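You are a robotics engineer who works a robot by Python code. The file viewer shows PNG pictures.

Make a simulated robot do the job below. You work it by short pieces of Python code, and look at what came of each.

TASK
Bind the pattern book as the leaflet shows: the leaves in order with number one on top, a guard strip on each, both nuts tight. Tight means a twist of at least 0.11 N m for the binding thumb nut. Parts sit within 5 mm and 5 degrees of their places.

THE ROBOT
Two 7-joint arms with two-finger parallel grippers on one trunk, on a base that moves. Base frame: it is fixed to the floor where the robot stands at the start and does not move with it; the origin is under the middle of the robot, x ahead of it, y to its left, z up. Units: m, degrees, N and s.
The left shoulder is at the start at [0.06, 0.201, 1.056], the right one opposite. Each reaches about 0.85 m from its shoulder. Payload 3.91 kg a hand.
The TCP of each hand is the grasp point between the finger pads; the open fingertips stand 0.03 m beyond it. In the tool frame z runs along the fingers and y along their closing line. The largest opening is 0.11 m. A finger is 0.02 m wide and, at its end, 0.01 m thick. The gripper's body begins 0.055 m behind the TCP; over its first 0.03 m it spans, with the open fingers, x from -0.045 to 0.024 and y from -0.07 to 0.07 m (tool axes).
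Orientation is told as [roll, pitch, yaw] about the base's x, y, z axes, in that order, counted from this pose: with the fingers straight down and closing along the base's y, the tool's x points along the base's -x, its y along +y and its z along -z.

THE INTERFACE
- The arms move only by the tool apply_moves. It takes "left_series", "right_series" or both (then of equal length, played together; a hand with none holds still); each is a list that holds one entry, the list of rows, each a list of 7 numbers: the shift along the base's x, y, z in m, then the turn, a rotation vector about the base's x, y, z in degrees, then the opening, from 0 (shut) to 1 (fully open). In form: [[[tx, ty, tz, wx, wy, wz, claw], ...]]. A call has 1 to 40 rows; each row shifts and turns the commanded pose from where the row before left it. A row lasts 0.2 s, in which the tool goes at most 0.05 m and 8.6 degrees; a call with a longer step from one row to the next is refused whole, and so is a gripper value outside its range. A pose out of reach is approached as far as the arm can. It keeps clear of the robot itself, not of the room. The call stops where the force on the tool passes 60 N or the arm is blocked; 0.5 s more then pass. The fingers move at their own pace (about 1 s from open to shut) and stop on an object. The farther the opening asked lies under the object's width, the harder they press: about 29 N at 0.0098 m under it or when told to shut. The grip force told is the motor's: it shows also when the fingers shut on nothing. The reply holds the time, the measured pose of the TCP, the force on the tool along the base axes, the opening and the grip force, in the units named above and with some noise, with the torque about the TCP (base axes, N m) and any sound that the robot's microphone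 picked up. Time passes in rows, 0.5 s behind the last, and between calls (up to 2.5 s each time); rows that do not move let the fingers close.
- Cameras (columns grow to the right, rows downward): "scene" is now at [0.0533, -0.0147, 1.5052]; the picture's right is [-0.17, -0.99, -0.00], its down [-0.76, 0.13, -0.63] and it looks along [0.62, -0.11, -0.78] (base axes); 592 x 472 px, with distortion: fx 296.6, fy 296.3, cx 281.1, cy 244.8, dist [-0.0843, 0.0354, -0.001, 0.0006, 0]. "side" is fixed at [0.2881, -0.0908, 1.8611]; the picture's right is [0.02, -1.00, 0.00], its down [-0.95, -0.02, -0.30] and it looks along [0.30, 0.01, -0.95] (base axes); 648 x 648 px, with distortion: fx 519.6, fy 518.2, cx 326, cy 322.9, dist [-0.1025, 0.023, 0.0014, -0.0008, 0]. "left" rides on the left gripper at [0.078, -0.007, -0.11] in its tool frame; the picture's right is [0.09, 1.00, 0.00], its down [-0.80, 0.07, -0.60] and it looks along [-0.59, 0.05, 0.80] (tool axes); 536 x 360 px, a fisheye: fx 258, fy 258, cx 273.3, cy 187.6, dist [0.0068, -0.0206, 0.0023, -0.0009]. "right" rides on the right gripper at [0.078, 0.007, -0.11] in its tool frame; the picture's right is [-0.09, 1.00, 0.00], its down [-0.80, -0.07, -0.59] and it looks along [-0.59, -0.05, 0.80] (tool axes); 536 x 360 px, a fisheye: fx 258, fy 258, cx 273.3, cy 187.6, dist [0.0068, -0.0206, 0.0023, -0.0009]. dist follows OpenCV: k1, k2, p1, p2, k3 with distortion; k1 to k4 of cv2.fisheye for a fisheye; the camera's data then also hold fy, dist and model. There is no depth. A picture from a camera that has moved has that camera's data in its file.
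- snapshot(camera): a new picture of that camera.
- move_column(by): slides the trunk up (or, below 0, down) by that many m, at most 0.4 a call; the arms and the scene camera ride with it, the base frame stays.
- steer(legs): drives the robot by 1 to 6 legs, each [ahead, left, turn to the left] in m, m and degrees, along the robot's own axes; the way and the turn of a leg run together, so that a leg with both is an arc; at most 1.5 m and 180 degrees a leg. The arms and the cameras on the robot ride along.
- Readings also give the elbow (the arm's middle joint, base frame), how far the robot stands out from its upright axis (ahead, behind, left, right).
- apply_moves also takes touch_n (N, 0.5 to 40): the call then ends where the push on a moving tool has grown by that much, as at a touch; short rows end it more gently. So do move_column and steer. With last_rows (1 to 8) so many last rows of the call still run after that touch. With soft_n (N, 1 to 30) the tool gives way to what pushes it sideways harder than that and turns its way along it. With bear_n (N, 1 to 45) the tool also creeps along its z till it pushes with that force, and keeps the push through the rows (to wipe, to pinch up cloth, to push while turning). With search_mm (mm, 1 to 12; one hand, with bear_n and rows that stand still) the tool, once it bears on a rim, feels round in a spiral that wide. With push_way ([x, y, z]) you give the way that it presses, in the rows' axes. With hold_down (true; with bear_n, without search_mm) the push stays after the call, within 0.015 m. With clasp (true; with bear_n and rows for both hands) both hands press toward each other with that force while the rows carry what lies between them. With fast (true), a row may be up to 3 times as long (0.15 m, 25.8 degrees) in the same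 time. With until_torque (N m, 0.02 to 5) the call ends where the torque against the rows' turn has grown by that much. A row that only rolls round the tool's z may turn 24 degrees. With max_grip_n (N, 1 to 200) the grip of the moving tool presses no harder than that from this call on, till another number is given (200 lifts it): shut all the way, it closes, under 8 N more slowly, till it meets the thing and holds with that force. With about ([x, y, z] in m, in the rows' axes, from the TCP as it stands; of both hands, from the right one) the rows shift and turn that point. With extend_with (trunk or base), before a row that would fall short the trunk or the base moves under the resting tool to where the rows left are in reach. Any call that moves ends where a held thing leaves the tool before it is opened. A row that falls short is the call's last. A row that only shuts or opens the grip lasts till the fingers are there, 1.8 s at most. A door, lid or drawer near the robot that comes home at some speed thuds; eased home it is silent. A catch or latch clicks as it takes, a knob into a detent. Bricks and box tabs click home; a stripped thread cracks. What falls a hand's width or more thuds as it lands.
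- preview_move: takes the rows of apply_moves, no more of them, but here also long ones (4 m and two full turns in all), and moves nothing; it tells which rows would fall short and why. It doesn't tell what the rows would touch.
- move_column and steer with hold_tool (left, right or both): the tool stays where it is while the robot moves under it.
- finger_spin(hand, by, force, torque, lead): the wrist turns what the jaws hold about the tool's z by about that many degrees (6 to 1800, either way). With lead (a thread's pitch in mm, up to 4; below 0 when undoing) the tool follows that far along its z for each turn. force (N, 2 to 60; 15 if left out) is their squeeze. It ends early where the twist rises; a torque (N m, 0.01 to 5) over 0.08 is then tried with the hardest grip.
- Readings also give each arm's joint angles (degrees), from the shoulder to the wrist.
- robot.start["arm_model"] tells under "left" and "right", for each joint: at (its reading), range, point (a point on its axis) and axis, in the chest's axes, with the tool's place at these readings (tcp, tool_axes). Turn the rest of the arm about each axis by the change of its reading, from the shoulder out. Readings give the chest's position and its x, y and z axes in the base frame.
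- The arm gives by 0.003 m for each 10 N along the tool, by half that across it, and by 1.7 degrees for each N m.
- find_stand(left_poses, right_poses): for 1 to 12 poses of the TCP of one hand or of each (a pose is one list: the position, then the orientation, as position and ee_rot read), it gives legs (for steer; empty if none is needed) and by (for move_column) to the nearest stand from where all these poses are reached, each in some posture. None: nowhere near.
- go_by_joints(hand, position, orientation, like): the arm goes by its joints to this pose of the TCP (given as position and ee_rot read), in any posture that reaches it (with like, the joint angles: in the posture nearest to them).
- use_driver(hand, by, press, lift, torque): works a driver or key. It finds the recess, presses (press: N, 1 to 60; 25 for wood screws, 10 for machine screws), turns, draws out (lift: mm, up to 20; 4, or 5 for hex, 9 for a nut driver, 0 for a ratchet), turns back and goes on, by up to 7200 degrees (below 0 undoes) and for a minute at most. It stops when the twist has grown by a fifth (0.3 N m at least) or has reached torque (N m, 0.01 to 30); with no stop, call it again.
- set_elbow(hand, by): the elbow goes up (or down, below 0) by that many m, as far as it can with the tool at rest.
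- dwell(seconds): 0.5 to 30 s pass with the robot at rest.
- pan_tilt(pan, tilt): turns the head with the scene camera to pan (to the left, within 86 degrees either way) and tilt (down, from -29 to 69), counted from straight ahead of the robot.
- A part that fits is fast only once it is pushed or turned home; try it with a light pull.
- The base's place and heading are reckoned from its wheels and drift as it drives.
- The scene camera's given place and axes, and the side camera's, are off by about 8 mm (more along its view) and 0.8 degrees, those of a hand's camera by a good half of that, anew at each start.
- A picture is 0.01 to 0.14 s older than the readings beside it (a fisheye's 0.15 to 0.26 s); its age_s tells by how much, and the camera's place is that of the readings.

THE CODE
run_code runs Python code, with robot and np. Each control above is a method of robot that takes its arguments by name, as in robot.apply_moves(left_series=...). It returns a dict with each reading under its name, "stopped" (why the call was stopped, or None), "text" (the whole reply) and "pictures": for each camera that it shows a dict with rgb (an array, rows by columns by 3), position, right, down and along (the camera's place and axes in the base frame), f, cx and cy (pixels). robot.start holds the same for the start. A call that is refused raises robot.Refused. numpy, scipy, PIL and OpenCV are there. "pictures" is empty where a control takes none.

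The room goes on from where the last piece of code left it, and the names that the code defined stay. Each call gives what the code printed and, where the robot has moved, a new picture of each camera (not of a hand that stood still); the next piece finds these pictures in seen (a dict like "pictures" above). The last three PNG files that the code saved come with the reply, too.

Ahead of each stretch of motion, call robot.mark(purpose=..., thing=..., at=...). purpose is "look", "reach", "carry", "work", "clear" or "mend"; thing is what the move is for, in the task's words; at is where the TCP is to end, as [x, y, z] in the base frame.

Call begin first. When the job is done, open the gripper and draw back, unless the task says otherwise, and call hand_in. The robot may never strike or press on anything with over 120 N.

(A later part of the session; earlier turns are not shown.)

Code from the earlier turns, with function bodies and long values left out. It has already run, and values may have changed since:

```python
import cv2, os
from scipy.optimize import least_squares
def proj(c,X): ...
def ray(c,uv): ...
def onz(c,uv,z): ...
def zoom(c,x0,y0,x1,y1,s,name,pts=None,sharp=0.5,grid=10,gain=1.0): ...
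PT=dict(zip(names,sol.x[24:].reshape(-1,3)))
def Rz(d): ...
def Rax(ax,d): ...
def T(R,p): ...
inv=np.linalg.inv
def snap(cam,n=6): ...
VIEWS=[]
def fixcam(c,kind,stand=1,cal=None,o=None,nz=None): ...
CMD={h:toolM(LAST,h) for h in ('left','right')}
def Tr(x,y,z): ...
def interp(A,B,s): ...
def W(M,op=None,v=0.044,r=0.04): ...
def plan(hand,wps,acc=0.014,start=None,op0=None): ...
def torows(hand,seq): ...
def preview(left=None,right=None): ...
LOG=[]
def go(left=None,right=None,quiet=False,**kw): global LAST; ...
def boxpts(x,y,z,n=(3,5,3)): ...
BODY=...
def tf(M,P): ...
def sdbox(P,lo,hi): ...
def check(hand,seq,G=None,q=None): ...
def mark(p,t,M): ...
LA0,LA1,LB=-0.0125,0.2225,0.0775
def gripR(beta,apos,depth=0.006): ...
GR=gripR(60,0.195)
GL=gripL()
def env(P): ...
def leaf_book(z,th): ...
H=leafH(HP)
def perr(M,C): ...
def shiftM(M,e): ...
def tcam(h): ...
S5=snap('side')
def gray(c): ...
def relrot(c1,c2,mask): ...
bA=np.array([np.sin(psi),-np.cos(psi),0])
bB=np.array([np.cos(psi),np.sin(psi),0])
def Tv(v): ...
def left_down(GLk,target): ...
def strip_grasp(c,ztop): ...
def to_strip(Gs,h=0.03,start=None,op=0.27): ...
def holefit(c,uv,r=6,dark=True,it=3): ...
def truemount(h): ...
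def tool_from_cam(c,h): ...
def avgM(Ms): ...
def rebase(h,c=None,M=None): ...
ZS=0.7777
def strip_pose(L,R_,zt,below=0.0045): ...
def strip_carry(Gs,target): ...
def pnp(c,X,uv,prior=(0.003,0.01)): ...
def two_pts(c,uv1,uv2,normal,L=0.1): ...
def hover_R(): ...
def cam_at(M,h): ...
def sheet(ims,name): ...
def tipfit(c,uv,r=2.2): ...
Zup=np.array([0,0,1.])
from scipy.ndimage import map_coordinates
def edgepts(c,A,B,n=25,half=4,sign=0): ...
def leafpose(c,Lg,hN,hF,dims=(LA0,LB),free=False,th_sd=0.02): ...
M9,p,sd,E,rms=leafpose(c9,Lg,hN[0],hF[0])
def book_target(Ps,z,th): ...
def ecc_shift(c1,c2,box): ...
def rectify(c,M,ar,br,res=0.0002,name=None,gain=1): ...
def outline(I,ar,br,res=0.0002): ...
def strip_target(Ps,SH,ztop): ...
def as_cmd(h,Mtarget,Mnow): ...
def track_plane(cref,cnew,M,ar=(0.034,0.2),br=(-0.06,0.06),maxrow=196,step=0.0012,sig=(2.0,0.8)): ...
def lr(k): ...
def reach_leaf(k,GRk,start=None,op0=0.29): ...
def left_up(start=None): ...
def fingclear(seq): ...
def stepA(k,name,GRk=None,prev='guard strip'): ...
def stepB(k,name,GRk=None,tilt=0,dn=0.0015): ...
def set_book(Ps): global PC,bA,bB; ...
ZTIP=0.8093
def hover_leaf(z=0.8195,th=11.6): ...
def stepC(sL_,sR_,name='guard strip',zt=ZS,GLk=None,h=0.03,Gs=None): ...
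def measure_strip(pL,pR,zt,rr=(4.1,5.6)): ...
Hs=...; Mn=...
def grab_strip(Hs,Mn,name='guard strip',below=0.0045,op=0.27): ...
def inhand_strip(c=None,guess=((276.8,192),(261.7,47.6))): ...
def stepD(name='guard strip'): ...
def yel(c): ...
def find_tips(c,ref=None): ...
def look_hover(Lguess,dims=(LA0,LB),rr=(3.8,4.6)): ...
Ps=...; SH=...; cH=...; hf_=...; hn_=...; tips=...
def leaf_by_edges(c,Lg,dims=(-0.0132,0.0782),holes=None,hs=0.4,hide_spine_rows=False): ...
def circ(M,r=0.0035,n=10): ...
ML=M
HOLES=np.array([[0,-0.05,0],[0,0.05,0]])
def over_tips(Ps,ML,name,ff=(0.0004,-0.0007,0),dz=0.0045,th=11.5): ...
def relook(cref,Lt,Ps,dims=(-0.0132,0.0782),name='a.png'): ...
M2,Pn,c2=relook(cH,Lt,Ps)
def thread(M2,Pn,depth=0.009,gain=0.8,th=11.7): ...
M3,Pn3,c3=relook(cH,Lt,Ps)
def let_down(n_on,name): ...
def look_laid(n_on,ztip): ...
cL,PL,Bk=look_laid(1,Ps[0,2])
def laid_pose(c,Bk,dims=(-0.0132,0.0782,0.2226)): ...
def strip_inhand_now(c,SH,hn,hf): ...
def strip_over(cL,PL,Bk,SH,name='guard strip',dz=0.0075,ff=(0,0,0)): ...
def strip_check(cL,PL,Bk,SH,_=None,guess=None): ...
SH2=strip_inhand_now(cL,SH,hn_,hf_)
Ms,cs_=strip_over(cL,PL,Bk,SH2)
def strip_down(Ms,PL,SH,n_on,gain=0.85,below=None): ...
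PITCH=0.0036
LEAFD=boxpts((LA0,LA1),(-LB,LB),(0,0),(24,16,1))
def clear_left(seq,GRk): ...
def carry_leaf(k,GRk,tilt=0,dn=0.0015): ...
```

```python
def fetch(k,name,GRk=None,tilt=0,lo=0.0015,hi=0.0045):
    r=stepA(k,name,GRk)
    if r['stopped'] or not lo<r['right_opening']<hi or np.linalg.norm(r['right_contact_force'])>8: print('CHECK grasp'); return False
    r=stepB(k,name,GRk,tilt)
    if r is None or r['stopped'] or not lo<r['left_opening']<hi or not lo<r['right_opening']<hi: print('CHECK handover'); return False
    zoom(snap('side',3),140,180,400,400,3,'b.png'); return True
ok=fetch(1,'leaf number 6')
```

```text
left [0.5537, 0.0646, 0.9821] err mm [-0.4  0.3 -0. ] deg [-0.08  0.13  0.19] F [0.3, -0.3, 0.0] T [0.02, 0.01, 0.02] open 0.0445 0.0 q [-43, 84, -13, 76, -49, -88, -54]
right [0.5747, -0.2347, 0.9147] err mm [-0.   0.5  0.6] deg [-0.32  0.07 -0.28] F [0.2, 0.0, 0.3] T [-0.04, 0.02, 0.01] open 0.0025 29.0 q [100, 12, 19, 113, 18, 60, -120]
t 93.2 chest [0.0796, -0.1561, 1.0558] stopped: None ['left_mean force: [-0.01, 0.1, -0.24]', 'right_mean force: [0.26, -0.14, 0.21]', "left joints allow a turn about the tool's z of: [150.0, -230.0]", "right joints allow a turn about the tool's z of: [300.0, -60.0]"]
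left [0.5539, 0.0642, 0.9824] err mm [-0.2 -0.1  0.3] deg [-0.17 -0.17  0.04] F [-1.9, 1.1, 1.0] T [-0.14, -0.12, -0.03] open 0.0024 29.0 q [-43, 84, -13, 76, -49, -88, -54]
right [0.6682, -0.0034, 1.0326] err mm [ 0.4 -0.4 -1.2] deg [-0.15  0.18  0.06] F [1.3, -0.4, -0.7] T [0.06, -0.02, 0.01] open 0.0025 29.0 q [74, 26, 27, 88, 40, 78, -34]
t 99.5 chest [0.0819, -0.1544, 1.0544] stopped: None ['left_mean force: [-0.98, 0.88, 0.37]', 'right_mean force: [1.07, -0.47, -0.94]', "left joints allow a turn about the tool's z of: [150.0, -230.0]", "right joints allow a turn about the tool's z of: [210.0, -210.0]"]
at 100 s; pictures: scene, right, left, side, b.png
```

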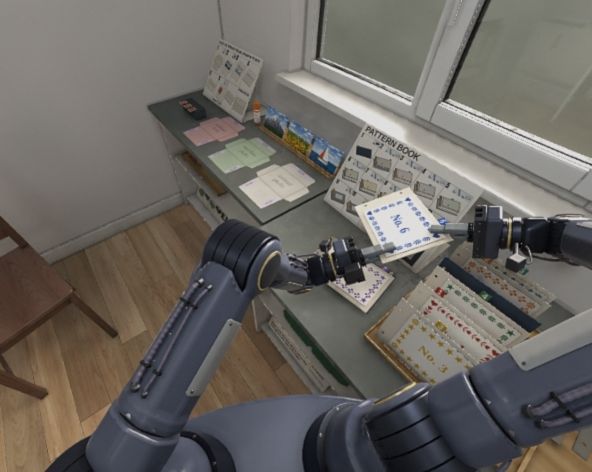

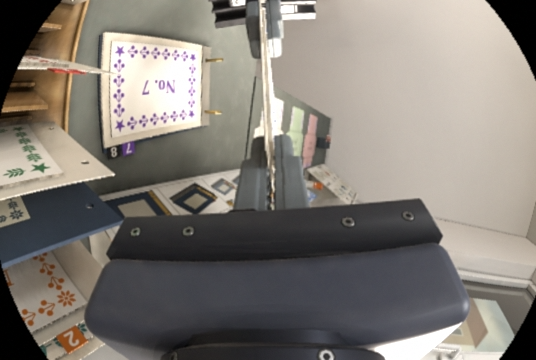

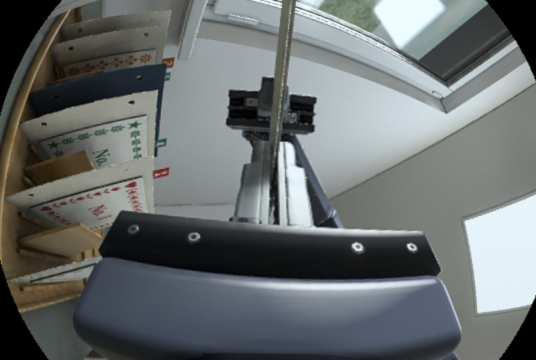

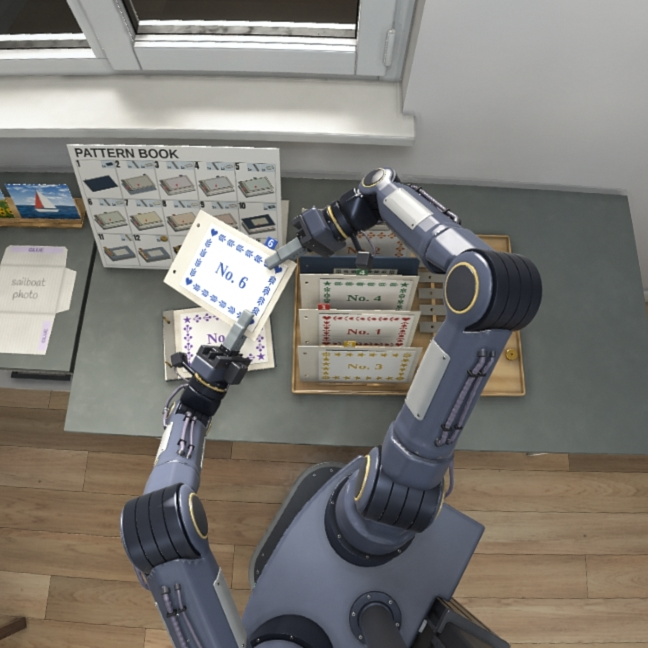

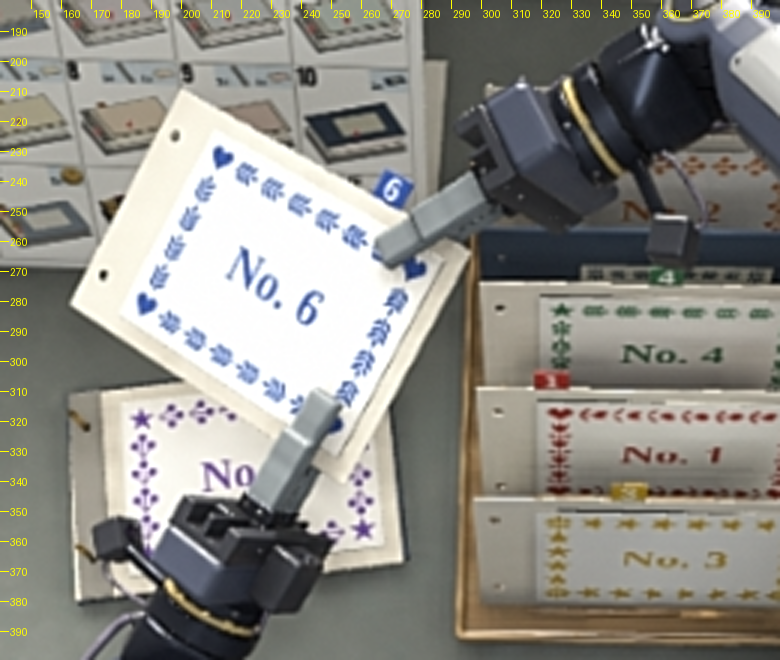

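```python
def sidecam(n=4):
    s=snap('side',n); return dict(VIEWS[0]['fit'],f32=s['f32'],rgb=s['rgb'])
def leaf_inplane(c,M0,dims=(-0.0132,0.0782,0.2226),sg_=(1,-1,1,-1),name=None):
    # coarse search, then edges
    g=cv2.GaussianBlur(c['f32'].mean(2).astype(np.float32),(0,0),0.8)
    segs=[([dims[0],-0.07,0],[dims[0],0.07,0]),([0.0,-dims[1],0],[0.16,-dims[1],0]),([0.0,dims[1],0],[0.14,dims[1],0]),([dims[2],-0.06,0],[dims[2],0.05,0])]
    inn=[np.array(v)*0.003 for v in ([1,0,0],[0,1,0],[0,-1,0],[-1,0,0])]
    Pb=np.concatenate([np.linspace(A,B,25) for A,B in segs]); Nn=np.repeat(inn,25,0); piv=np.array([0.19,0,0])
    Mp=lambda p:M0@Tv(piv)@T(Rz(p[2]),[p[0],p[1],0])@Tv(-piv); best=(-1e9,)
    for yaw in np.arange(-8,8.1,0.5):
        for da in np.arange(-0.008,0.0081,0.002):
            for db in np.arange(-0.008,0.0081,0.002):
                M=Mp([da,db,yaw]); uv=proj(c,tf(M,np.r_[Pb+Nn,Pb-Nn])); I=map_coordinates(g,uv.T[::-1],order=1); sc_=np.clip((I[:100]-I[100:])*sg_[0],-20,60).mean()
                if sc_>best[0]: best=(sc_,np.array([da,db,yaw]))
    p=best[1]
    for half in (2,2):
        E=[edgepts(c,*tf(Mp(p),[A,B]),n=30,half=half,sign=s_) for (A,B),s_ in zip(segs,sg_)]
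        def f(p):
            Mi=inv(Mp(p)); o=tf(Mi,c['position'])[0]; out=[]
            for k,e in enumerate(E):
                if len(e)==0: continue
                v=ray(c,e)@Mi[:3,:3].T; X=o+v*(-o[2]/v[:,2])[:,None]; out.append([X[:,0]-dims[0],X[:,1]+dims[1],X[:,1]-dims[1],X[:,0]-dims[2]][k]/0.0006)
            return np.concatenate(out)
        s=least_squares(f,p,x_scale=[1e-3,1e-3,0.3],loss='cauchy'); p=s.x
    print('in-plane mm,mm,deg',(p*[1000,1000,1]).round(2),'fit',np.median(np.abs(s.fun)).round(2))
    if name: zoom(c,140,180,400,400,3,name,pts=proj(c,tf(Mp(p),np.r_[Pb[::3],HOLES])))
    return Mp(p)
M_ref=leaf_inplane(dict(VIEWS[0]['fit'],f32=S5['f32']),H)
def inhand_left(dims=(-0.0132,0.0782,0.2226),sg_=(1,-1,1,-1)):
    M=leaf_inplane(sidecam(),H,dims,sg_,name='b.png'); D=inv(M_ref)@M
    return inv(D)@GL8
GL8=inv(M9)@(hover8 if False else Tv(np.zeros(3))@LOG[4][1]['left']); GL8=GL@Tr(0,0,0)
print(inv(M9)@LOG[4][1]['left'])
GLk=inhand_left(); print(GLk)
```

```text
in-plane mm,mm,deg [-0.6   0.9  -0.08] fit 0.4
[[-1.     -0.002  -0.0075  0.1955]
 [-0.0075 -0.009   0.9999 -0.0719]
 [-0.0021  1.      0.009   0.0005]
 [ 0.      0.      0.      1.    ]]
in-plane mm,mm,deg [ 4.32 -1.66  2.56] fit 0.34
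[[-0.9989 -0.      0.0461  0.187 ]
 [ 0.0461  0.      0.9989 -0.0669]
 [ 0.      1.     -0.      0.0003]
 [ 0.      0.      0.      1.    ]]
at 100 s; pictures: b.png
```

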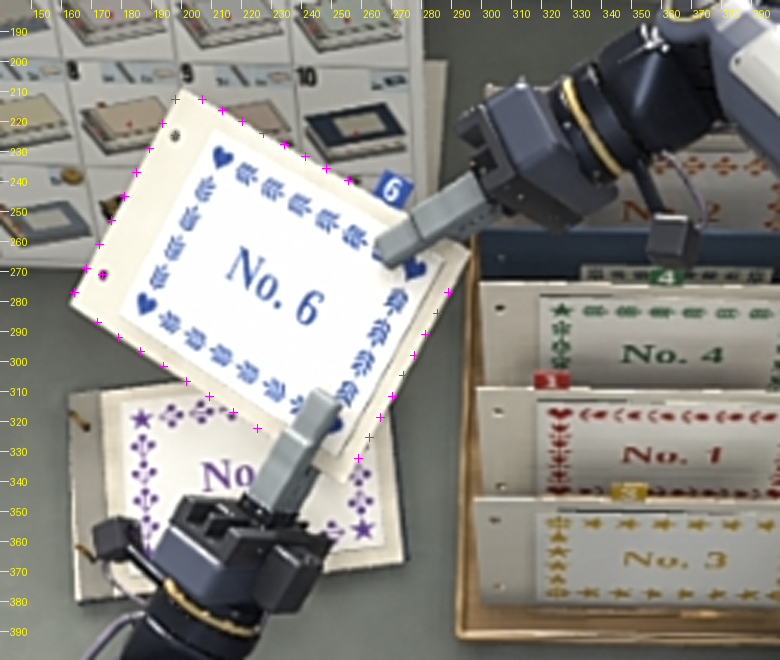

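```python
TH=11.6
def set_tilt(GLk):
    global TH
    ab=tf(GLk,[0,0,-0.085])[0,0]; TH=float(np.degrees(np.arcsin(np.sin(np.radians(11.7))*0.195/ab))); print('tilt',TH)
def hover_leaf(z=0.8195): return Tv(bA*0.018-bB*0.005)@leaf_book(z,TH)
def over_tips(Ps,ML,name,ff=(0.0005,-0.0009,0),dz=0.004):
    Gin=inv(ML)@CMD['left']; zt=Ps[0,2]
    Lt=book_target(Ps+ff,zt+dz,TH); mid=book_target(Ps+ff,zt+dz+0.004,TH)
    mark('carry',name,Lt@Gin); s=plan('left',[W(mid@Gin,v=0.008,r=0.004),W(Lt@Gin,v=0.004)],acc=0.004)
    go(left=s+[s[-1]]); return book_target(Ps,zt+dz,TH)
def thread(M2,Pn,depth=0.009,gain=0.6):
    Gin=inv(M2)@CMD['left']; zt=Pn[0,2]; Hn=tf(M2,HOLES); Pt=Hn+(Pn-Hn)*gain; th0=np.degrees(np.arcsin(M2[2,0]))
    L1_=book_target(Pt,zt+0.003,th0); Lt=book_target(Pt,zt-depth,th0+0.2)
    sL=[(interp(M2,L1_,0.6)@Gin,0),(L1_@Gin,0)]+[(interp(L1_,Lt,s)@Gin,0) for s in (0.15,0.33,0.55,0.8,1,1)]
    print('TCP z',sL[-1][0][2,3],'body clearance',env(tf(sL[-1][0],BODY)).round(4)); go(left=sL); return book_target(Pn,zt-depth,th0+0.2)
def look_hover(Lguess,dims=(-0.0132,0.0782)):
    c=fixcam(snap('right'),'right'); tips=find_tips(c,TIPREF); Ps=two_pts(c,tips[0],tips[1],Zup)
    M,E,md=leaf_by_edges(c,Lguess,dims); M,E,md=leaf_by_edges(c,book_target(tf(M,HOLES),M[2,3],TH),dims)
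    print('tips',np.round(tips,2).tolist(),Ps.round(4).tolist()); print('holes',tf(M,HOLES).round(4).tolist(),'tilt',np.degrees(np.arcsin(M[2,:2])).round(2),'fit',round(md,2),[len(e) for e in E])
    sheet([zoom(c,t[0]-14,t[1]-16,t[0]+44,t[1]+22,11,None,grid=5,sharp=0,pts=np.r_[[t],proj(c,circ(M))]) for t in tips[::-1]],'a.png')
    return c,Ps,M,tips
TIPREF=(cH,tips)
def strip_and_hover(sL_,sR_,GLk,name='guard strip'):
    global Hs,Mn,SH,hn_,hf_,cH,Ps,ML,tips
    set_tilt(GLk)
    r=stepC(sL_,sR_,GLk=GLk)
    if not r or r['stopped']: return False
    Hs,Mn=measure_strip(PT[sL_],PT[sR_],ZS)
    if np.abs(Hs-[PT[sL_],PT[sR_]]).max()>0.004: print('CHECK strip'); return False
    r=grab_strip(Hs,Mn)
    if r['stopped'] or not 0.02<r['right_opening']<0.025 or np.linalg.norm(r['right_contact_force'])>6: print('CHECK grip'); return False
    c=snap('right'); SH,hn_,hf_=inhand_strip(c); zoom(c,160,0,380,225,3,'b.png',pts=[hn_,hf_])
    r=stepD()
    if not r or r['stopped']: return False
    cH,Ps,ML,tips=look_hover(hover_leaf()); return True
set_book(PL*[1,1,0]+[0,0,ZTIP])
ok=strip_and_hover('s2L','s2R',GLk)
```

```text
tilt 12.474455458102895
left [0.5422, 0.0516, 0.8597] err mm [ 1.7  1.2 -0.5] deg [-0.02 -0.12 -0.14] F [-0.2, -0.3, 0.2] T [-0.06, 0.01, -0.01] open 0.0024 29.0 q [-54, 89, -6, 92, 0, -75, -84]
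right [0.6289, -0.3537, 0.8325] err mm [ 0.4 -1.6 -0.7] deg [ 0.    0.   -0.22] F [0.7, 0.3, 0.4] T [-0.03, -0.04, 0.03] open 0.0285 0.0 q [96, 21, 13, 110, -13, 30, -104]
t 104.9 chest [0.0807, -0.1548, 1.0558] stopped: None ["left joints allow a turn about the tool's z of: [80.0, -320.0]", "right joints allow a turn about the tool's z of: [340.0, -100.0]"]
holes [[0.6284, -0.3173, 0.7763], [0.6296, -0.4173, 0.7763]] moved mm [[0.3, -1.1, -1.4], [0.6, -1.3, -1.5]] r 4.01 5.7 0.1 0.07
left [0.5422, 0.0516, 0.8597] err mm [ 1.7  1.2 -0.5] deg [-0.02 -0.12 -0.14] F [-0.8, -0.8, 1.2] T [-0.02, 0.02, -0.01] open 0.0024 28.8 q [-54, 89, -6, 92, 0, -75, -84]
right [0.6279, -0.3513, 0.801] err mm [-0.6  0.3 -1.1] deg [-0.18 -0.28 -0.16] F [0.7, 1.1, 0.7] T [0.0, -0.05, -0.03] open 0.0227 29.4 q [94, 26, 11, 109, -16, 25, -101]
t 107.0 chest [0.0806, -0.1547, 1.0558] stopped: None ["right joints allow a turn about the tool's z of: [340.0, -100.0]"]
in hand [[-0.0349, -0.0, 0.0229], [0.0651, -0.0001, 0.0229]] (array([276.4826, 195.7658]), np.float64(4.558358088091731), np.float64(0.11478791864082903)) (array([261.9877,  50.078 ]), np.float64(7.120970963657557), np.float64(0.06682549072969435))
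left [0.5422, 0.0518, 0.8596] err mm [ 1.7  1.4 -0.6] deg [-0.02 -0.12 -0.14] F [0.0, 0.3, 0.2] T [-0.04, 0.02, -0.04] open 0.0024 28.6 q [-54, 89, -6, 92, 0, -75, -84]
right [0.5454, 0.303, 0.8914] err mm [ 0.8  2.7 -0.1] deg [-0.05 -0.31 -0.28] F [-0.5, -0.1, -0.3] T [-0.01, 0.04, 0.02] open 0.0227 29.1 q [17, 66, 46, 60, -64, 79, -99]
t 112.6 chest [0.0806, -0.1535, 1.0577] stopped: None ["right joints allow a turn about the tool's z of: [300.0, -70.0]"]
tips [[327.6, 145.5], [326.75, 31.95]] [[0.5257, 0.2516, 0.809], [0.6243, 0.2683, 0.809]]
holes [[0.529, 0.2368, 0.8177], [0.6276, 0.2532, 0.8176]] tilt [12.46 -0.01] fit 0.3 [40, 40, 33]
at 113 s; pictures: scene, right, left, side, b.png, a.png
```

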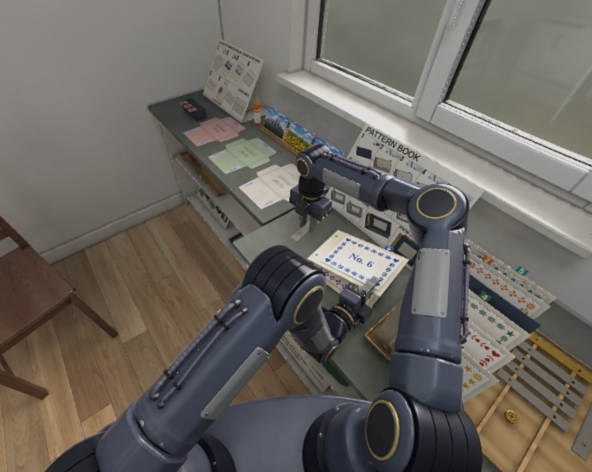

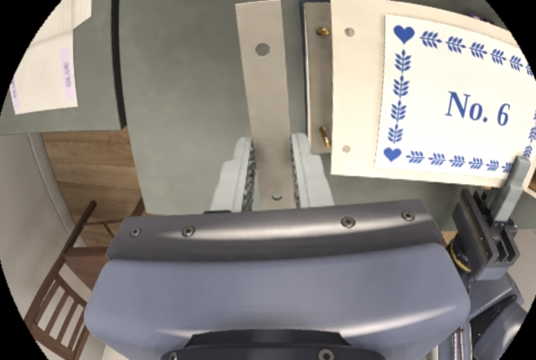

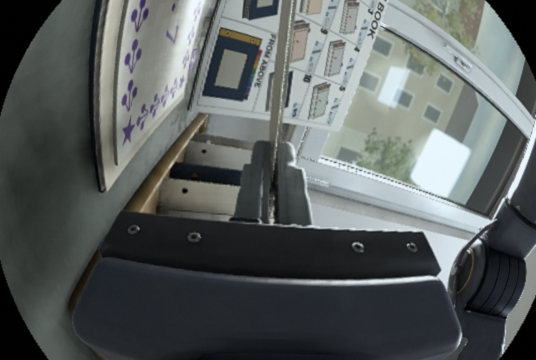

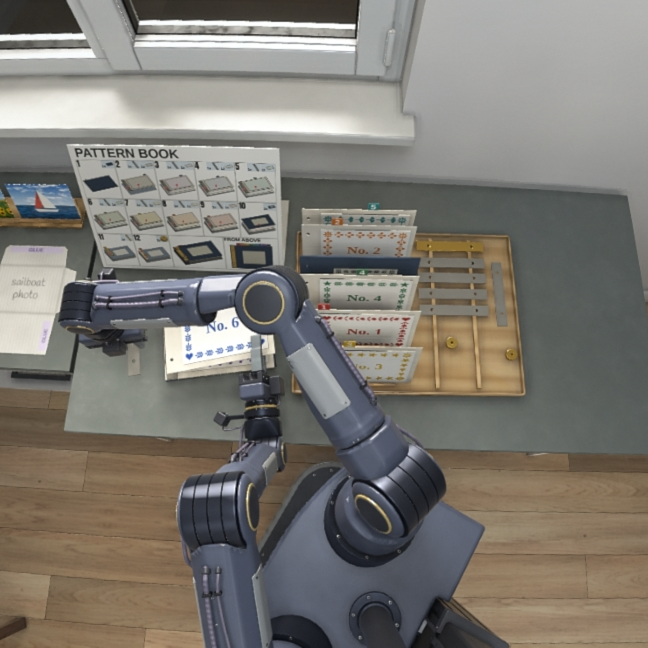

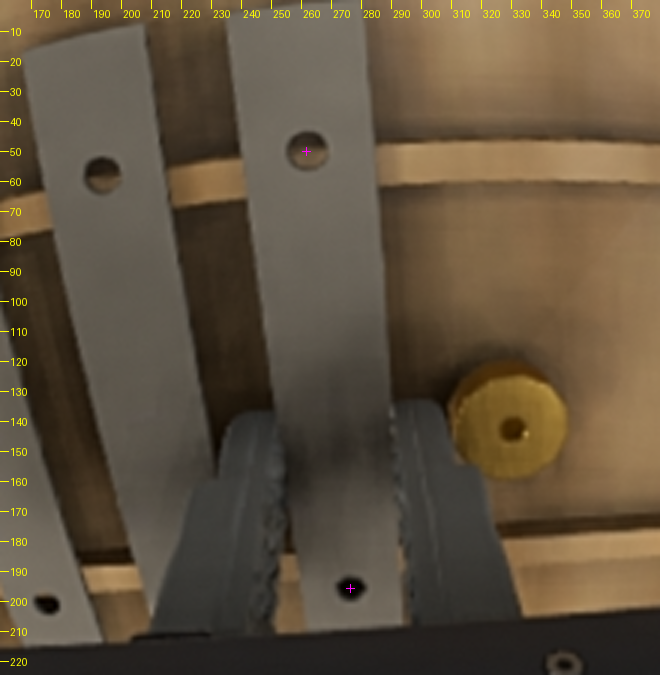

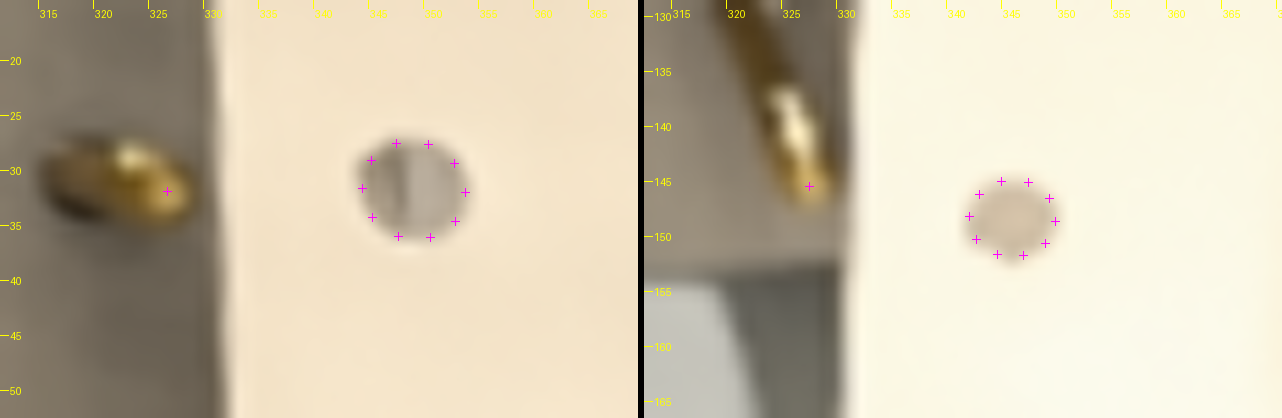

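```python
def offs(M,Pn): d=tf(M,HOLES)-Pn; return np.c_[d@bA,d@bB,d[:,2]]
def thread_leaf(name,dims=(-0.0132,0.0782)):
    global M2,Pn,c2,M3,Pn3,c3
    Lt=over_tips(Ps,ML,name)
    M2,Pn,c2=relook(cH,Lt,Ps,dims,name='a.png'); o=offs(M2,Pn)
    if np.linalg.norm(o[:,:2],axis=1).max()>0.0022 or o[:,2].min()<0.001: print('CHECK offset'); return False
    Lt=thread(M2,Pn); M3,Pn3,c3=relook(cH,Lt,Ps,dims,name='b.png'); return True
ok=thread_leaf('leaf number 6')
```

```text
left [0.5392, 0.0659, 0.8548] err mm [ 1.   1.6 -0.8] deg [-0.02 -0.1  -0.27] F [0.6, 0.0, -0.5] T [-0.03, 0.01, -0.02] open 0.0024 28.6 q [-52, 89, -7, 92, -2, -76, -83]
right [0.5452, 0.302, 0.8922] err mm [0.6 1.7 0.7] deg [-0.05 -0.31 -0.28] F [0.2, 0.5, 0.0] T [-0.01, 0.02, 0.01] open 0.0227 29.1 q [18, 66, 46, 60, -64, 79, -99]
t 113.8 chest [0.0806, -0.1535, 1.0577] stopped: None ["left joints allow a turn about the tool's z of: [80.0, -320.0]"]
holes minus tips (a,b,z) mm [[2.01, 0.73, 7.65], [1.93, 0.64, 7.63]] tilt [12.5  -0.01] fit 0.4 bg shift [-1.6437  0.85  ]
TCP z 0.839563186772093 body clearance [0.0276 0.0023 0.2671]
left [0.538, 0.0653, 0.8397] err mm [ 0.5 -0.3  0.1] deg [ 0.18 -0.06 -0.24] F [-0.4, 0.1, -0.2] T [-0.02, 0.02, 0.01] open 0.0024 29.4 q [-52, 92, -7, 90, -2, -76, -83]
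right [0.5451, 0.302, 0.8922] err mm [0.5 1.7 0.7] deg [-0.05 -0.31 -0.28] F [-0.4, 0.2, 0.3] T [-0.01, -0.01, -0.01] open 0.0227 29.0 q [18, 66, 46, 60, -64, 79, -99]
t 115.6 chest [0.0806, -0.1535, 1.0577] stopped: None ["left joints allow a turn about the tool's z of: [80.0, -320.0]"]
holes minus tips (a,b,z) mm [[1.69, 0.25, -8.5], [1.67, 0.16, -8.55]] tilt [12.6  -0.03] fit 0.39 bg shift [-1.65  0.85]
at 116 s; pictures: scene, left, side, a.png, b.png
```

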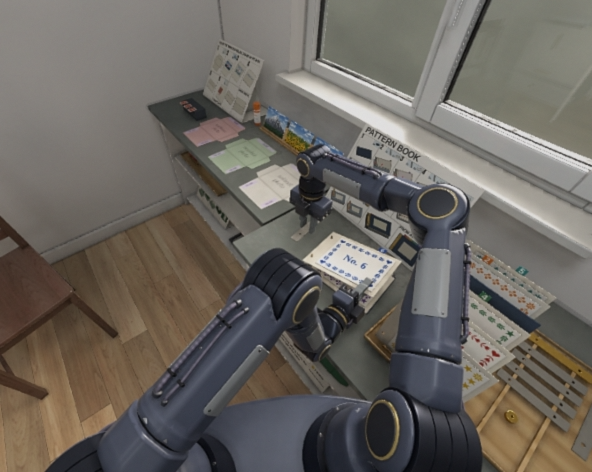

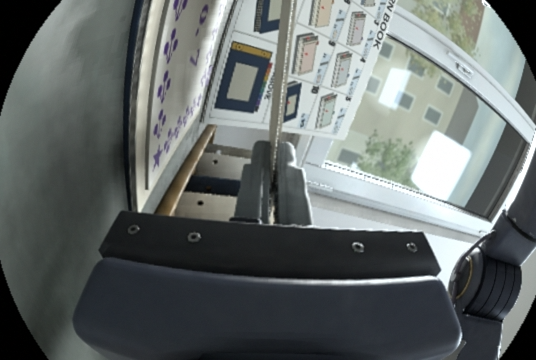

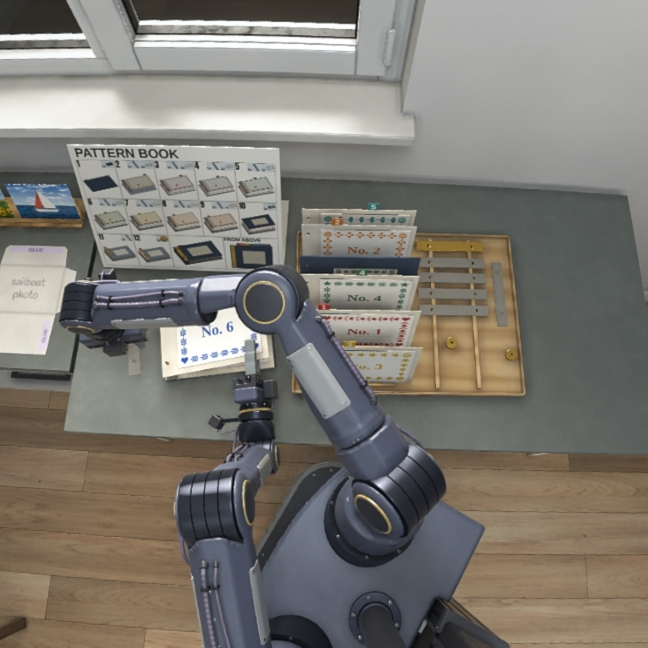

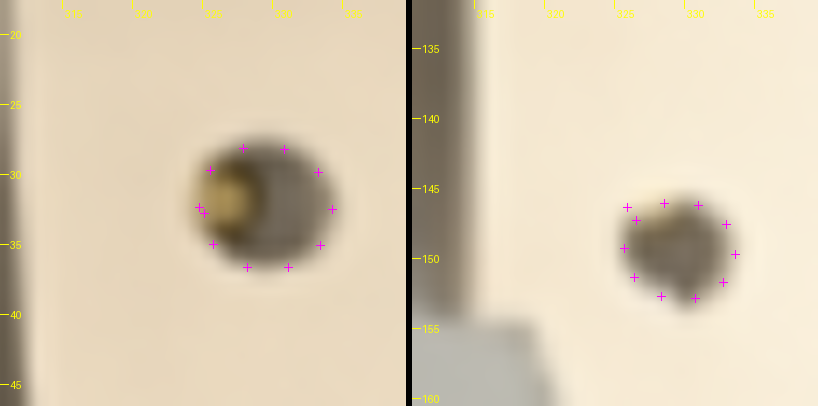

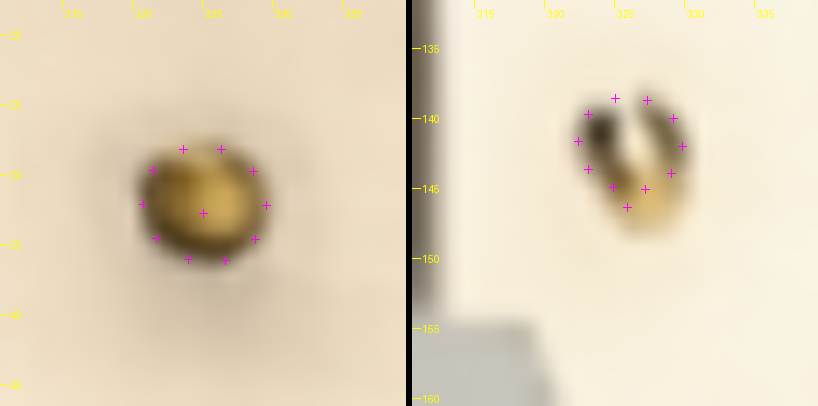

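```python
def stepD(name='guard strip'):
    sR=strip_carry(CMD['right'],hover_R()); p_=robot.preview_move(right_series=[torows('right',sR)])
    if 'every row' not in p_['text']: print(p_['text']); return None
    mark('carry',name,sR[-1][0]); return go(right=sR+[sR[-1]]*2)
def relook(cref,Lt,Ps,dims=(-0.0132,0.0782),name='a.png'):
    c=snap('right'); c=dict(cref,f32=c['f32'],rgb=c['rgb'])
    M,E,md=leaf_by_edges(c,Lt,dims)
    sh=np.mean([ecc_shift(cref,c,b)[0] for b in ((30,40,90,110),(95,95,135,140))],0)*0.6
    p0=proj(c,Ps); hf=proj(c,tf(M,HOLES))[1]
    # the far tip itself, where it shows in the hole
    f32=c['f32']; y_=cv2.GaussianBlur(((f32[:,:,0]-f32[:,:,2])-0.22*f32[:,:,0]).astype(np.float32),(0,0),0.8)
    g=np.arange(-2.5,2.51,0.1); X,Y=np.meshgrid(g+p0[1,0]+sh[0],g+p0[1,1]+sh[1]); I=map_coordinates(y_,[Y,X],order=3); j=np.unravel_index(np.argmax(I),I.shape); tb=np.array([X[j],Y[j]])
    print('bg shift',sh.round(2),'tip blob shift',(tb-p0[1]).round(2),'from hole centre',np.linalg.norm(tb-hf).round(2))
    if np.linalg.norm(tb-hf)<3.2 and np.abs(tb-p0[1]-sh).max()<1.8: sh=0.6*(tb-p0[1])+0.4*sh
    Pn=onz(c,p0+sh,Ps[0,2])
    print('holes minus tips (a,b,z) mm',(offs(M,Pn)*1000).round(2).tolist(),'tilt',np.degrees(np.arcsin(M[2,:2])).round(2),'fit',round(md,2))
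    pr=proj(c,Pn); sheet([zoom(c,p[0]-14,p[1]-14,p[0]+15,p[1]+15,12,None,grid=5,sharp=0,pts=np.r_[proj(c,circ(M)),[p]]) for p in pr[::-1]],name)
    return M,Pn,c
def lay_and_over(n_on,name,sname='guard strip'):
    global cL,PL,Bk,Ms,cs_
    r=let_down(n_on,name)
    if r['stopped']: return False
    cL,PL,Bk=look_laid(n_on,Ps[0,2]); os.replace('a.png','c.png')
    B_=book_target(PL,Bk[2,3]-0.002,0); M,md=laid_pose(cL,B_); D=inv(B_)@M; below=PL[0,2]-M[2,3]
    print('below tips',round(below*1000,1),'expected',round(42.5-PITCH*1000*n_on,1),'offset',(D[:2,3]*1000).round(1),'yaw',np.degrees(np.arctan2(D[1,0],D[0,0])).round(2),'tilt',np.degrees(np.arcsin(M[2,:2])).round(2),round(md,2))
    if abs(below-(0.0425-PITCH*n_on))>0.004 or np.abs(np.degrees(np.arcsin(M[2,:2]))).max()>1.5: print('CHECK lie'); return False
    Ms,cs_=strip_over(cL,PL,Bk,SH,sname,ff=(0.0005,-0.0003,0)); return True
ok=lay_and_over(2,'leaf number 6')
```

```text
opening 0.8794654317642483
left [0.4836, 0.058, 0.8397] err mm [ 0.7 -0.5  0.7] deg [-0.01 -0.18 -0.12] F [0.0, 0.4, 0.4] T [-0.02, 0.0, 0.03] open 0.0965 0.1 q [-52, 90, -7, 101, -2, -86, -83]
right [0.5451, 0.302, 0.8921] err mm [0.5 1.7 0.6] deg [-0.05 -0.31 -0.28] F [-0.4, -0.6, -0.7] T [0.01, 0.03, 0.01] open 0.0227 28.8 q [18, 66, 46, 60, -64, 79, -99]
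t 119.7 chest [0.0805, -0.1535, 1.0577] stopped: None ["left joints allow a turn about the tool's z of: [70.0, -320.0]"]
tips [[327.4, 145.74], [326.43, 31.89]] [[0.5266, 0.251, 0.8086], [0.625, 0.2677, 0.8086]] z by spacing 0.8082
below tips 36.1 expected 35.3 offset [-0.5 -1.1] yaw -0.84 tilt [0.27 0.12] 0.51
left [0.4836, 0.0581, 0.8397] err mm [ 0.7 -0.4  0.7] deg [-0.01 -0.18 -0.12] F [-0.4, -0.4, -0.2] T [-0.02, -0.01, -0.01] open 0.0965 0.0 q [-52, 90, -7, 101, -2, -86, -83]
right [0.5594, 0.2551, 0.8396] err mm [0.3 0.4 0.3] deg [ 0.39 -0.15 -0.37] F [0.3, 0.6, -0.9] T [-0.02, 0.03, 0.01] open 0.0227 27.8 q [26, 65, 44, 71, -65, 71, -98]
t 121.6 chest [0.0806, -0.1537, 1.0577] stopped: None ["right joints allow a turn about the tool's z of: [310.0, -70.0]"]
tips minus holes (tool) mm [[-0.4, -0.22, 8.79], [-0.6, -0.42, 8.59]] rms 0.34 adj [-0.6 -0.6 -0.4] [ 0.09  0.02 -0.04]
at 122 s; pictures: scene, right, left, side, c.png, a.png
```

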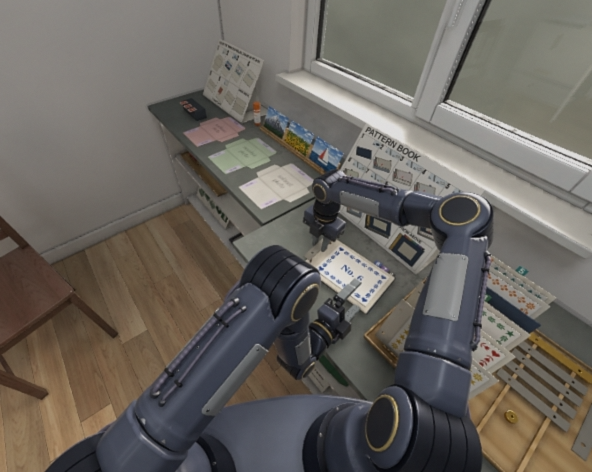

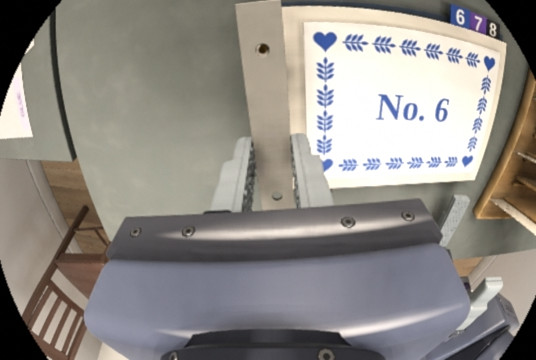

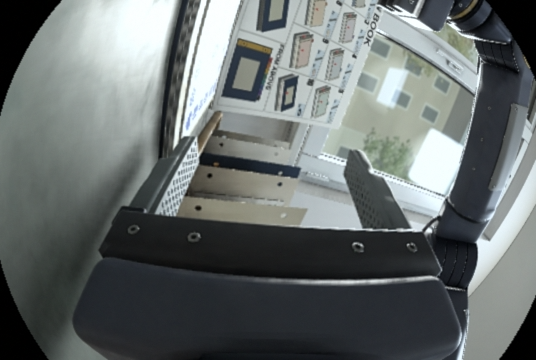

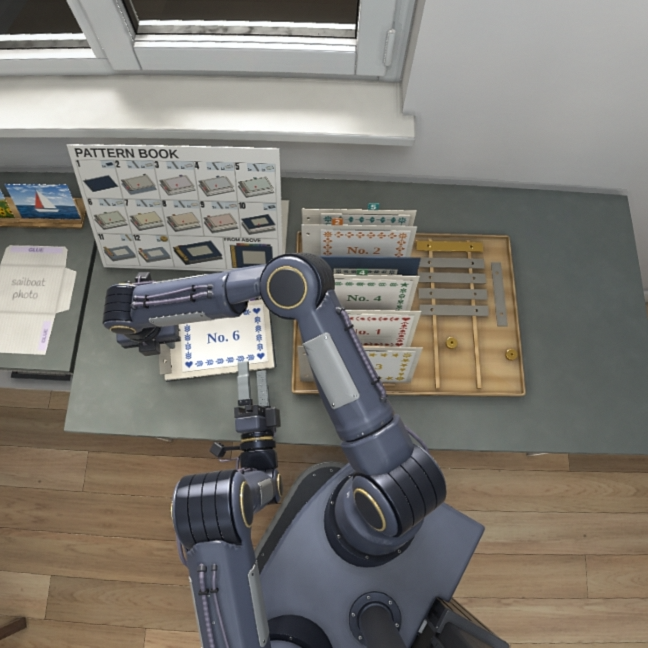

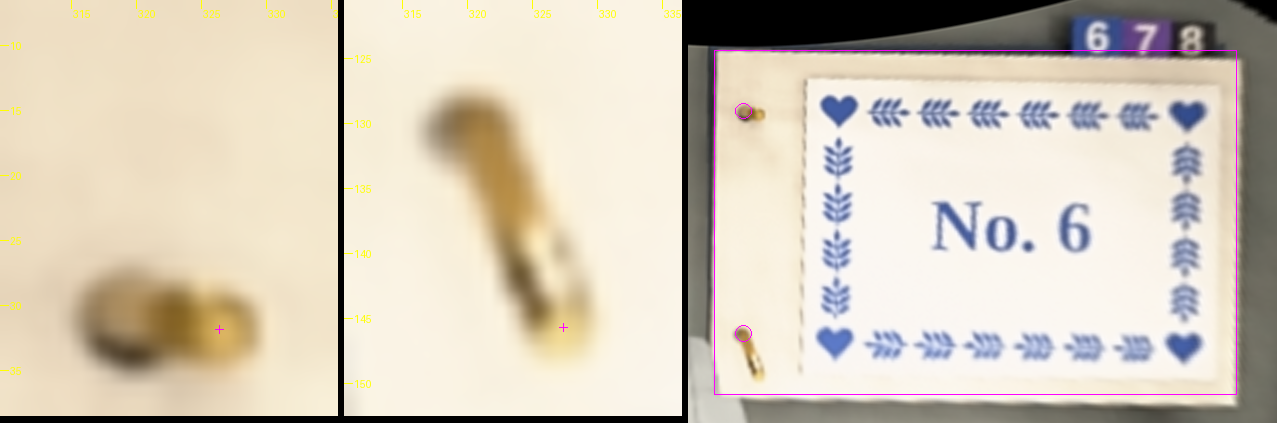

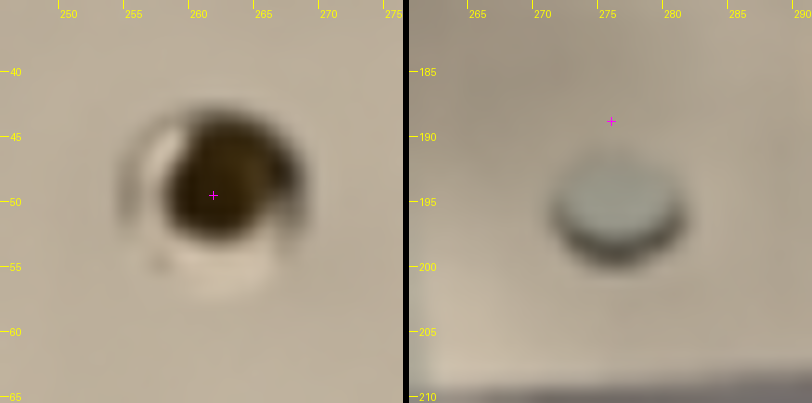

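```python
r=strip_down(Ms,PL,SH,2,gain=0.5)
for beta,apos,tilt in ((60,0.195,10),(68,0.19,10),(75,0.185,10)):
    G_=gripR(beta,apos); sA=reach_leaf(8,G_); sB=carry_leaf(8,G_,tilt)
    q,o=check('right',sA); q2,o2=check('right',sB,G_,q); print(beta,o[:,7].round()[-8:],o2[:,7].round(),o2[:,6].round(3).max())
    preview(right=sA[::-1][::2][::-1]+sB)
```

```text
left [0.4835, 0.0581, 0.8399] err mm [ 0.6 -0.4  0.9] deg [-0.01 -0.18 -0.12] F [0.3, 0.1, 0.7] T [-0.03, 0.04, -0.04] open 0.0965 0.1 q [-52, 90, -7, 101, -2, -86, -83]
right [0.5593, 0.2541, 0.804] err mm [ 0.5 -0.8 -0.4] deg [ 0.25 -0.27  0.17] F [0.0, 0.1, -0.3] T [-0.01, -0.01, 0.02] open 0.0227 29.1 q [26, 68, 43, 70, -68, 68, -97]
t 123.7 chest [0.0802, -0.1543, 1.057] stopped: None ["right joints allow a turn about the tool's z of: [310.0, -70.0]"]
right 25 rows; body clearance rack/table/leaflet [0.018 0.104 0.125] leaf [9. 9. 9.] ik err 0.0 margin 2.0 q end [ 79.  48.  17.  43.   8.  89. -97.]
right 22 rows; body clearance rack/table/leaflet [0.023 0.177 0.14 ] leaf [-0.017  0.013  0.032] ik err 0.0 margin 2.0 q end [ 68.  25.  19.  88.  43.  80. -36.]
60 [12.  7.  2.  6. 10. 13. 17. 18.] [18. 17. 17. 17. 16. 13.  8.  3.  2.  2.  2.  3.  5.  6.  9. 11. 14. 17. 20. 23. 26. 27.] 0.0
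every row is in reach
right 25 rows; body clearance rack/table/leaflet [0.019 0.103 0.122] leaf [9. 9. 9.] ik err 0.0 margin 4.0 q end [ 74.  46.  12.  44.   4.  88. -95.]
right 22 rows; body clearance rack/table/leaflet [0.026 0.183 0.126] leaf [-0.017  0.013  0.032] ik err 0.0 margin -2.0 q end [ 68.  30.  24.  80.  36.  86. -31.]
68 [13.  8.  4.  8. 12. 15. 18. 19.] [19. 19. 19. 19. 18. 14.  9.  3.  0. -1. -2. -2. -2. -1.  1.  4.  7.  9. 13. 17. 20. 21.] 0.0
every row is in reach
right 25 rows; body clearance rack/table/leaflet [0.023 0.103 0.12 ] leaf [9. 9. 9.] ik err 0.0 margin 6.0 q end [ 70.  45.   8.  45.  -0.  87. -93.]
right 22 rows; body clearance rack/table/leaflet [0.03  0.187 0.113] leaf [-0.017  0.013  0.032] ik err 0.0067 margin -7.0 q end [ 68.  35.  28.  74.  30.  92. -26.]
75 [13.  9.  6.  9. 13. 16. 19. 20.] [20. 20. 20. 20. 19. 15. 10.  3. -1. -4. -7. -7. -7. -7. -6. -4. -1.  2.  6. 10. 14. 15.] 0.007
every row is in reach
at 124 s; pictures: scene, right, side, b.png
```

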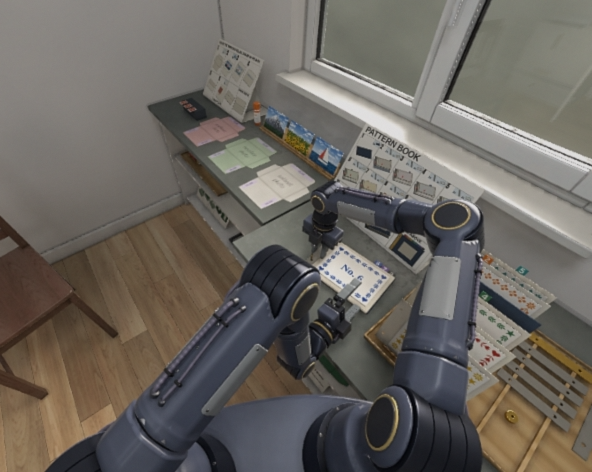

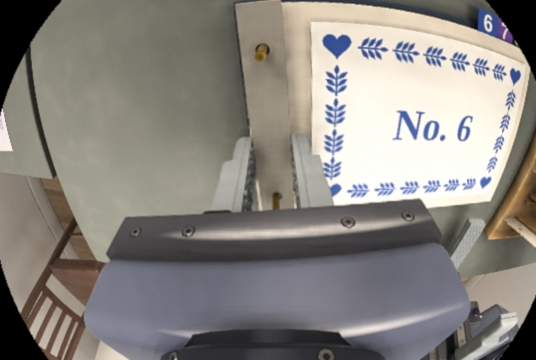

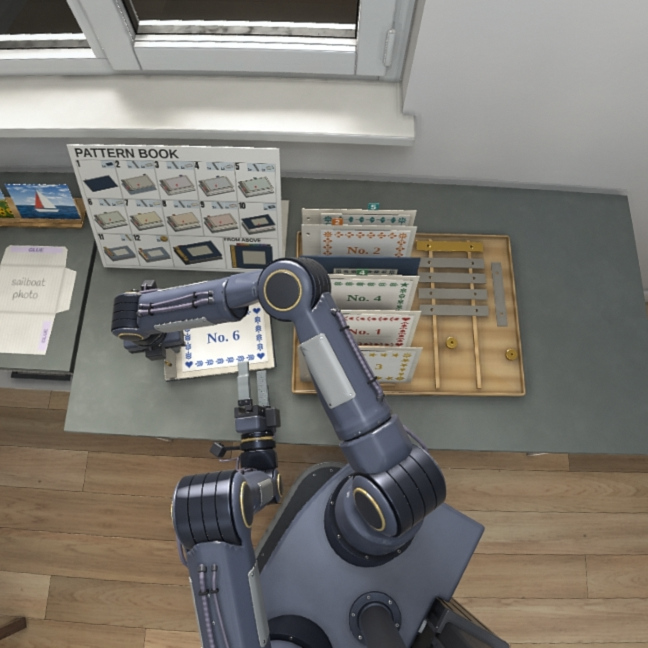

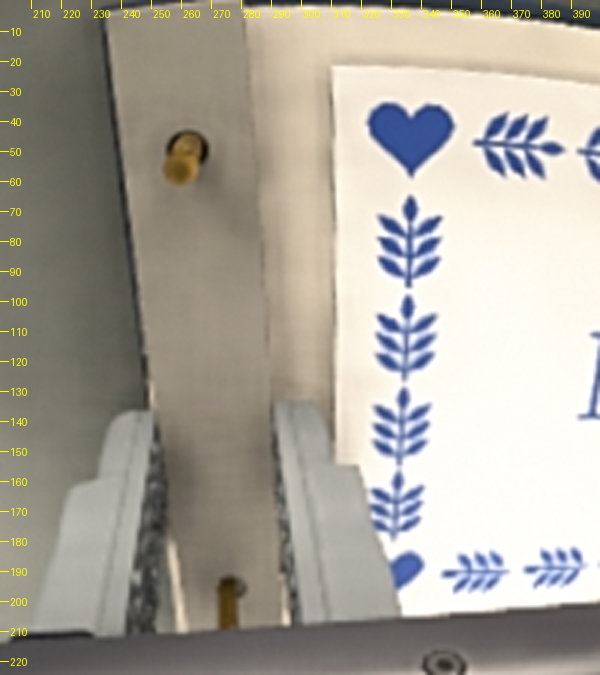

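```python
ok=fetch(8,'leaf number 5',tilt=10)
if ok: GLk=inhand_left()
```

```text
left [0.5539, 0.0664, 0.9814] err mm [-0.2  2.1 -0.7] deg [0.22 0.03 0.07] F [-0.1, 0.9, -0.3] T [-0.01, -0.01, -0.03] open 0.0437 0.1 q [-45, 84, -17, 76, -46, -90, -52]
right [0.8292, -0.2309, 0.9135] err mm [-0.3  0.5 -0.6] deg [-0.71  0.12 -0.08] F [-0.7, -0.9, 0.2] T [-0.05, 0.03, -0.02] open 0.0027 28.9 q [90, 53, 51, 44, -19, 90, -86]
t 131.1 chest [0.0803, -0.155, 1.0551] stopped: None ['left_mean force: [0.08, 0.0, 0.25]', 'right_mean force: [0.02, 0.55, 0.93]', "left joints allow a turn about the tool's z of: [150.0, -230.0]", "right joints allow a turn about the tool's z of: [270.0, -90.0]"]
left [0.5549, 0.0659, 0.9824] err mm [0.8 1.6 0.3] deg [-0.34 -0.41  0.2 ] F [-0.8, 1.1, 1.7] T [-0.06, -0.19, 0.05] open 0.0027 28.9 q [-45, 84, -16, 76, -46, -90, -53]
right [0.668, -0.0014, 1.0333] err mm [ 0.2  1.6 -0.5] deg [-0.37  0.18  0.06] F [0.6, -0.7, -1.5] T [-0.07, -0.08, 0.01] open 0.0027 29.1 q [92, 34, 57, 88, 23, 71, -21]
t 137.4 chest [0.0801, -0.1547, 1.0547] stopped: None ['left_mean force: [-0.62, 1.3, 1.34]', 'right_mean force: [0.18, -0.98, -2.23]', "left joints allow a turn about the tool's z of: [150.0, -230.0]", "right joints allow a turn about the tool's z of: [210.0, -210.0]"]
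in-plane mm,mm,deg [-1.95 -0.26 -0.29] fit 0.64
at 137 s; pictures: scene, right, left, side, b.png
```

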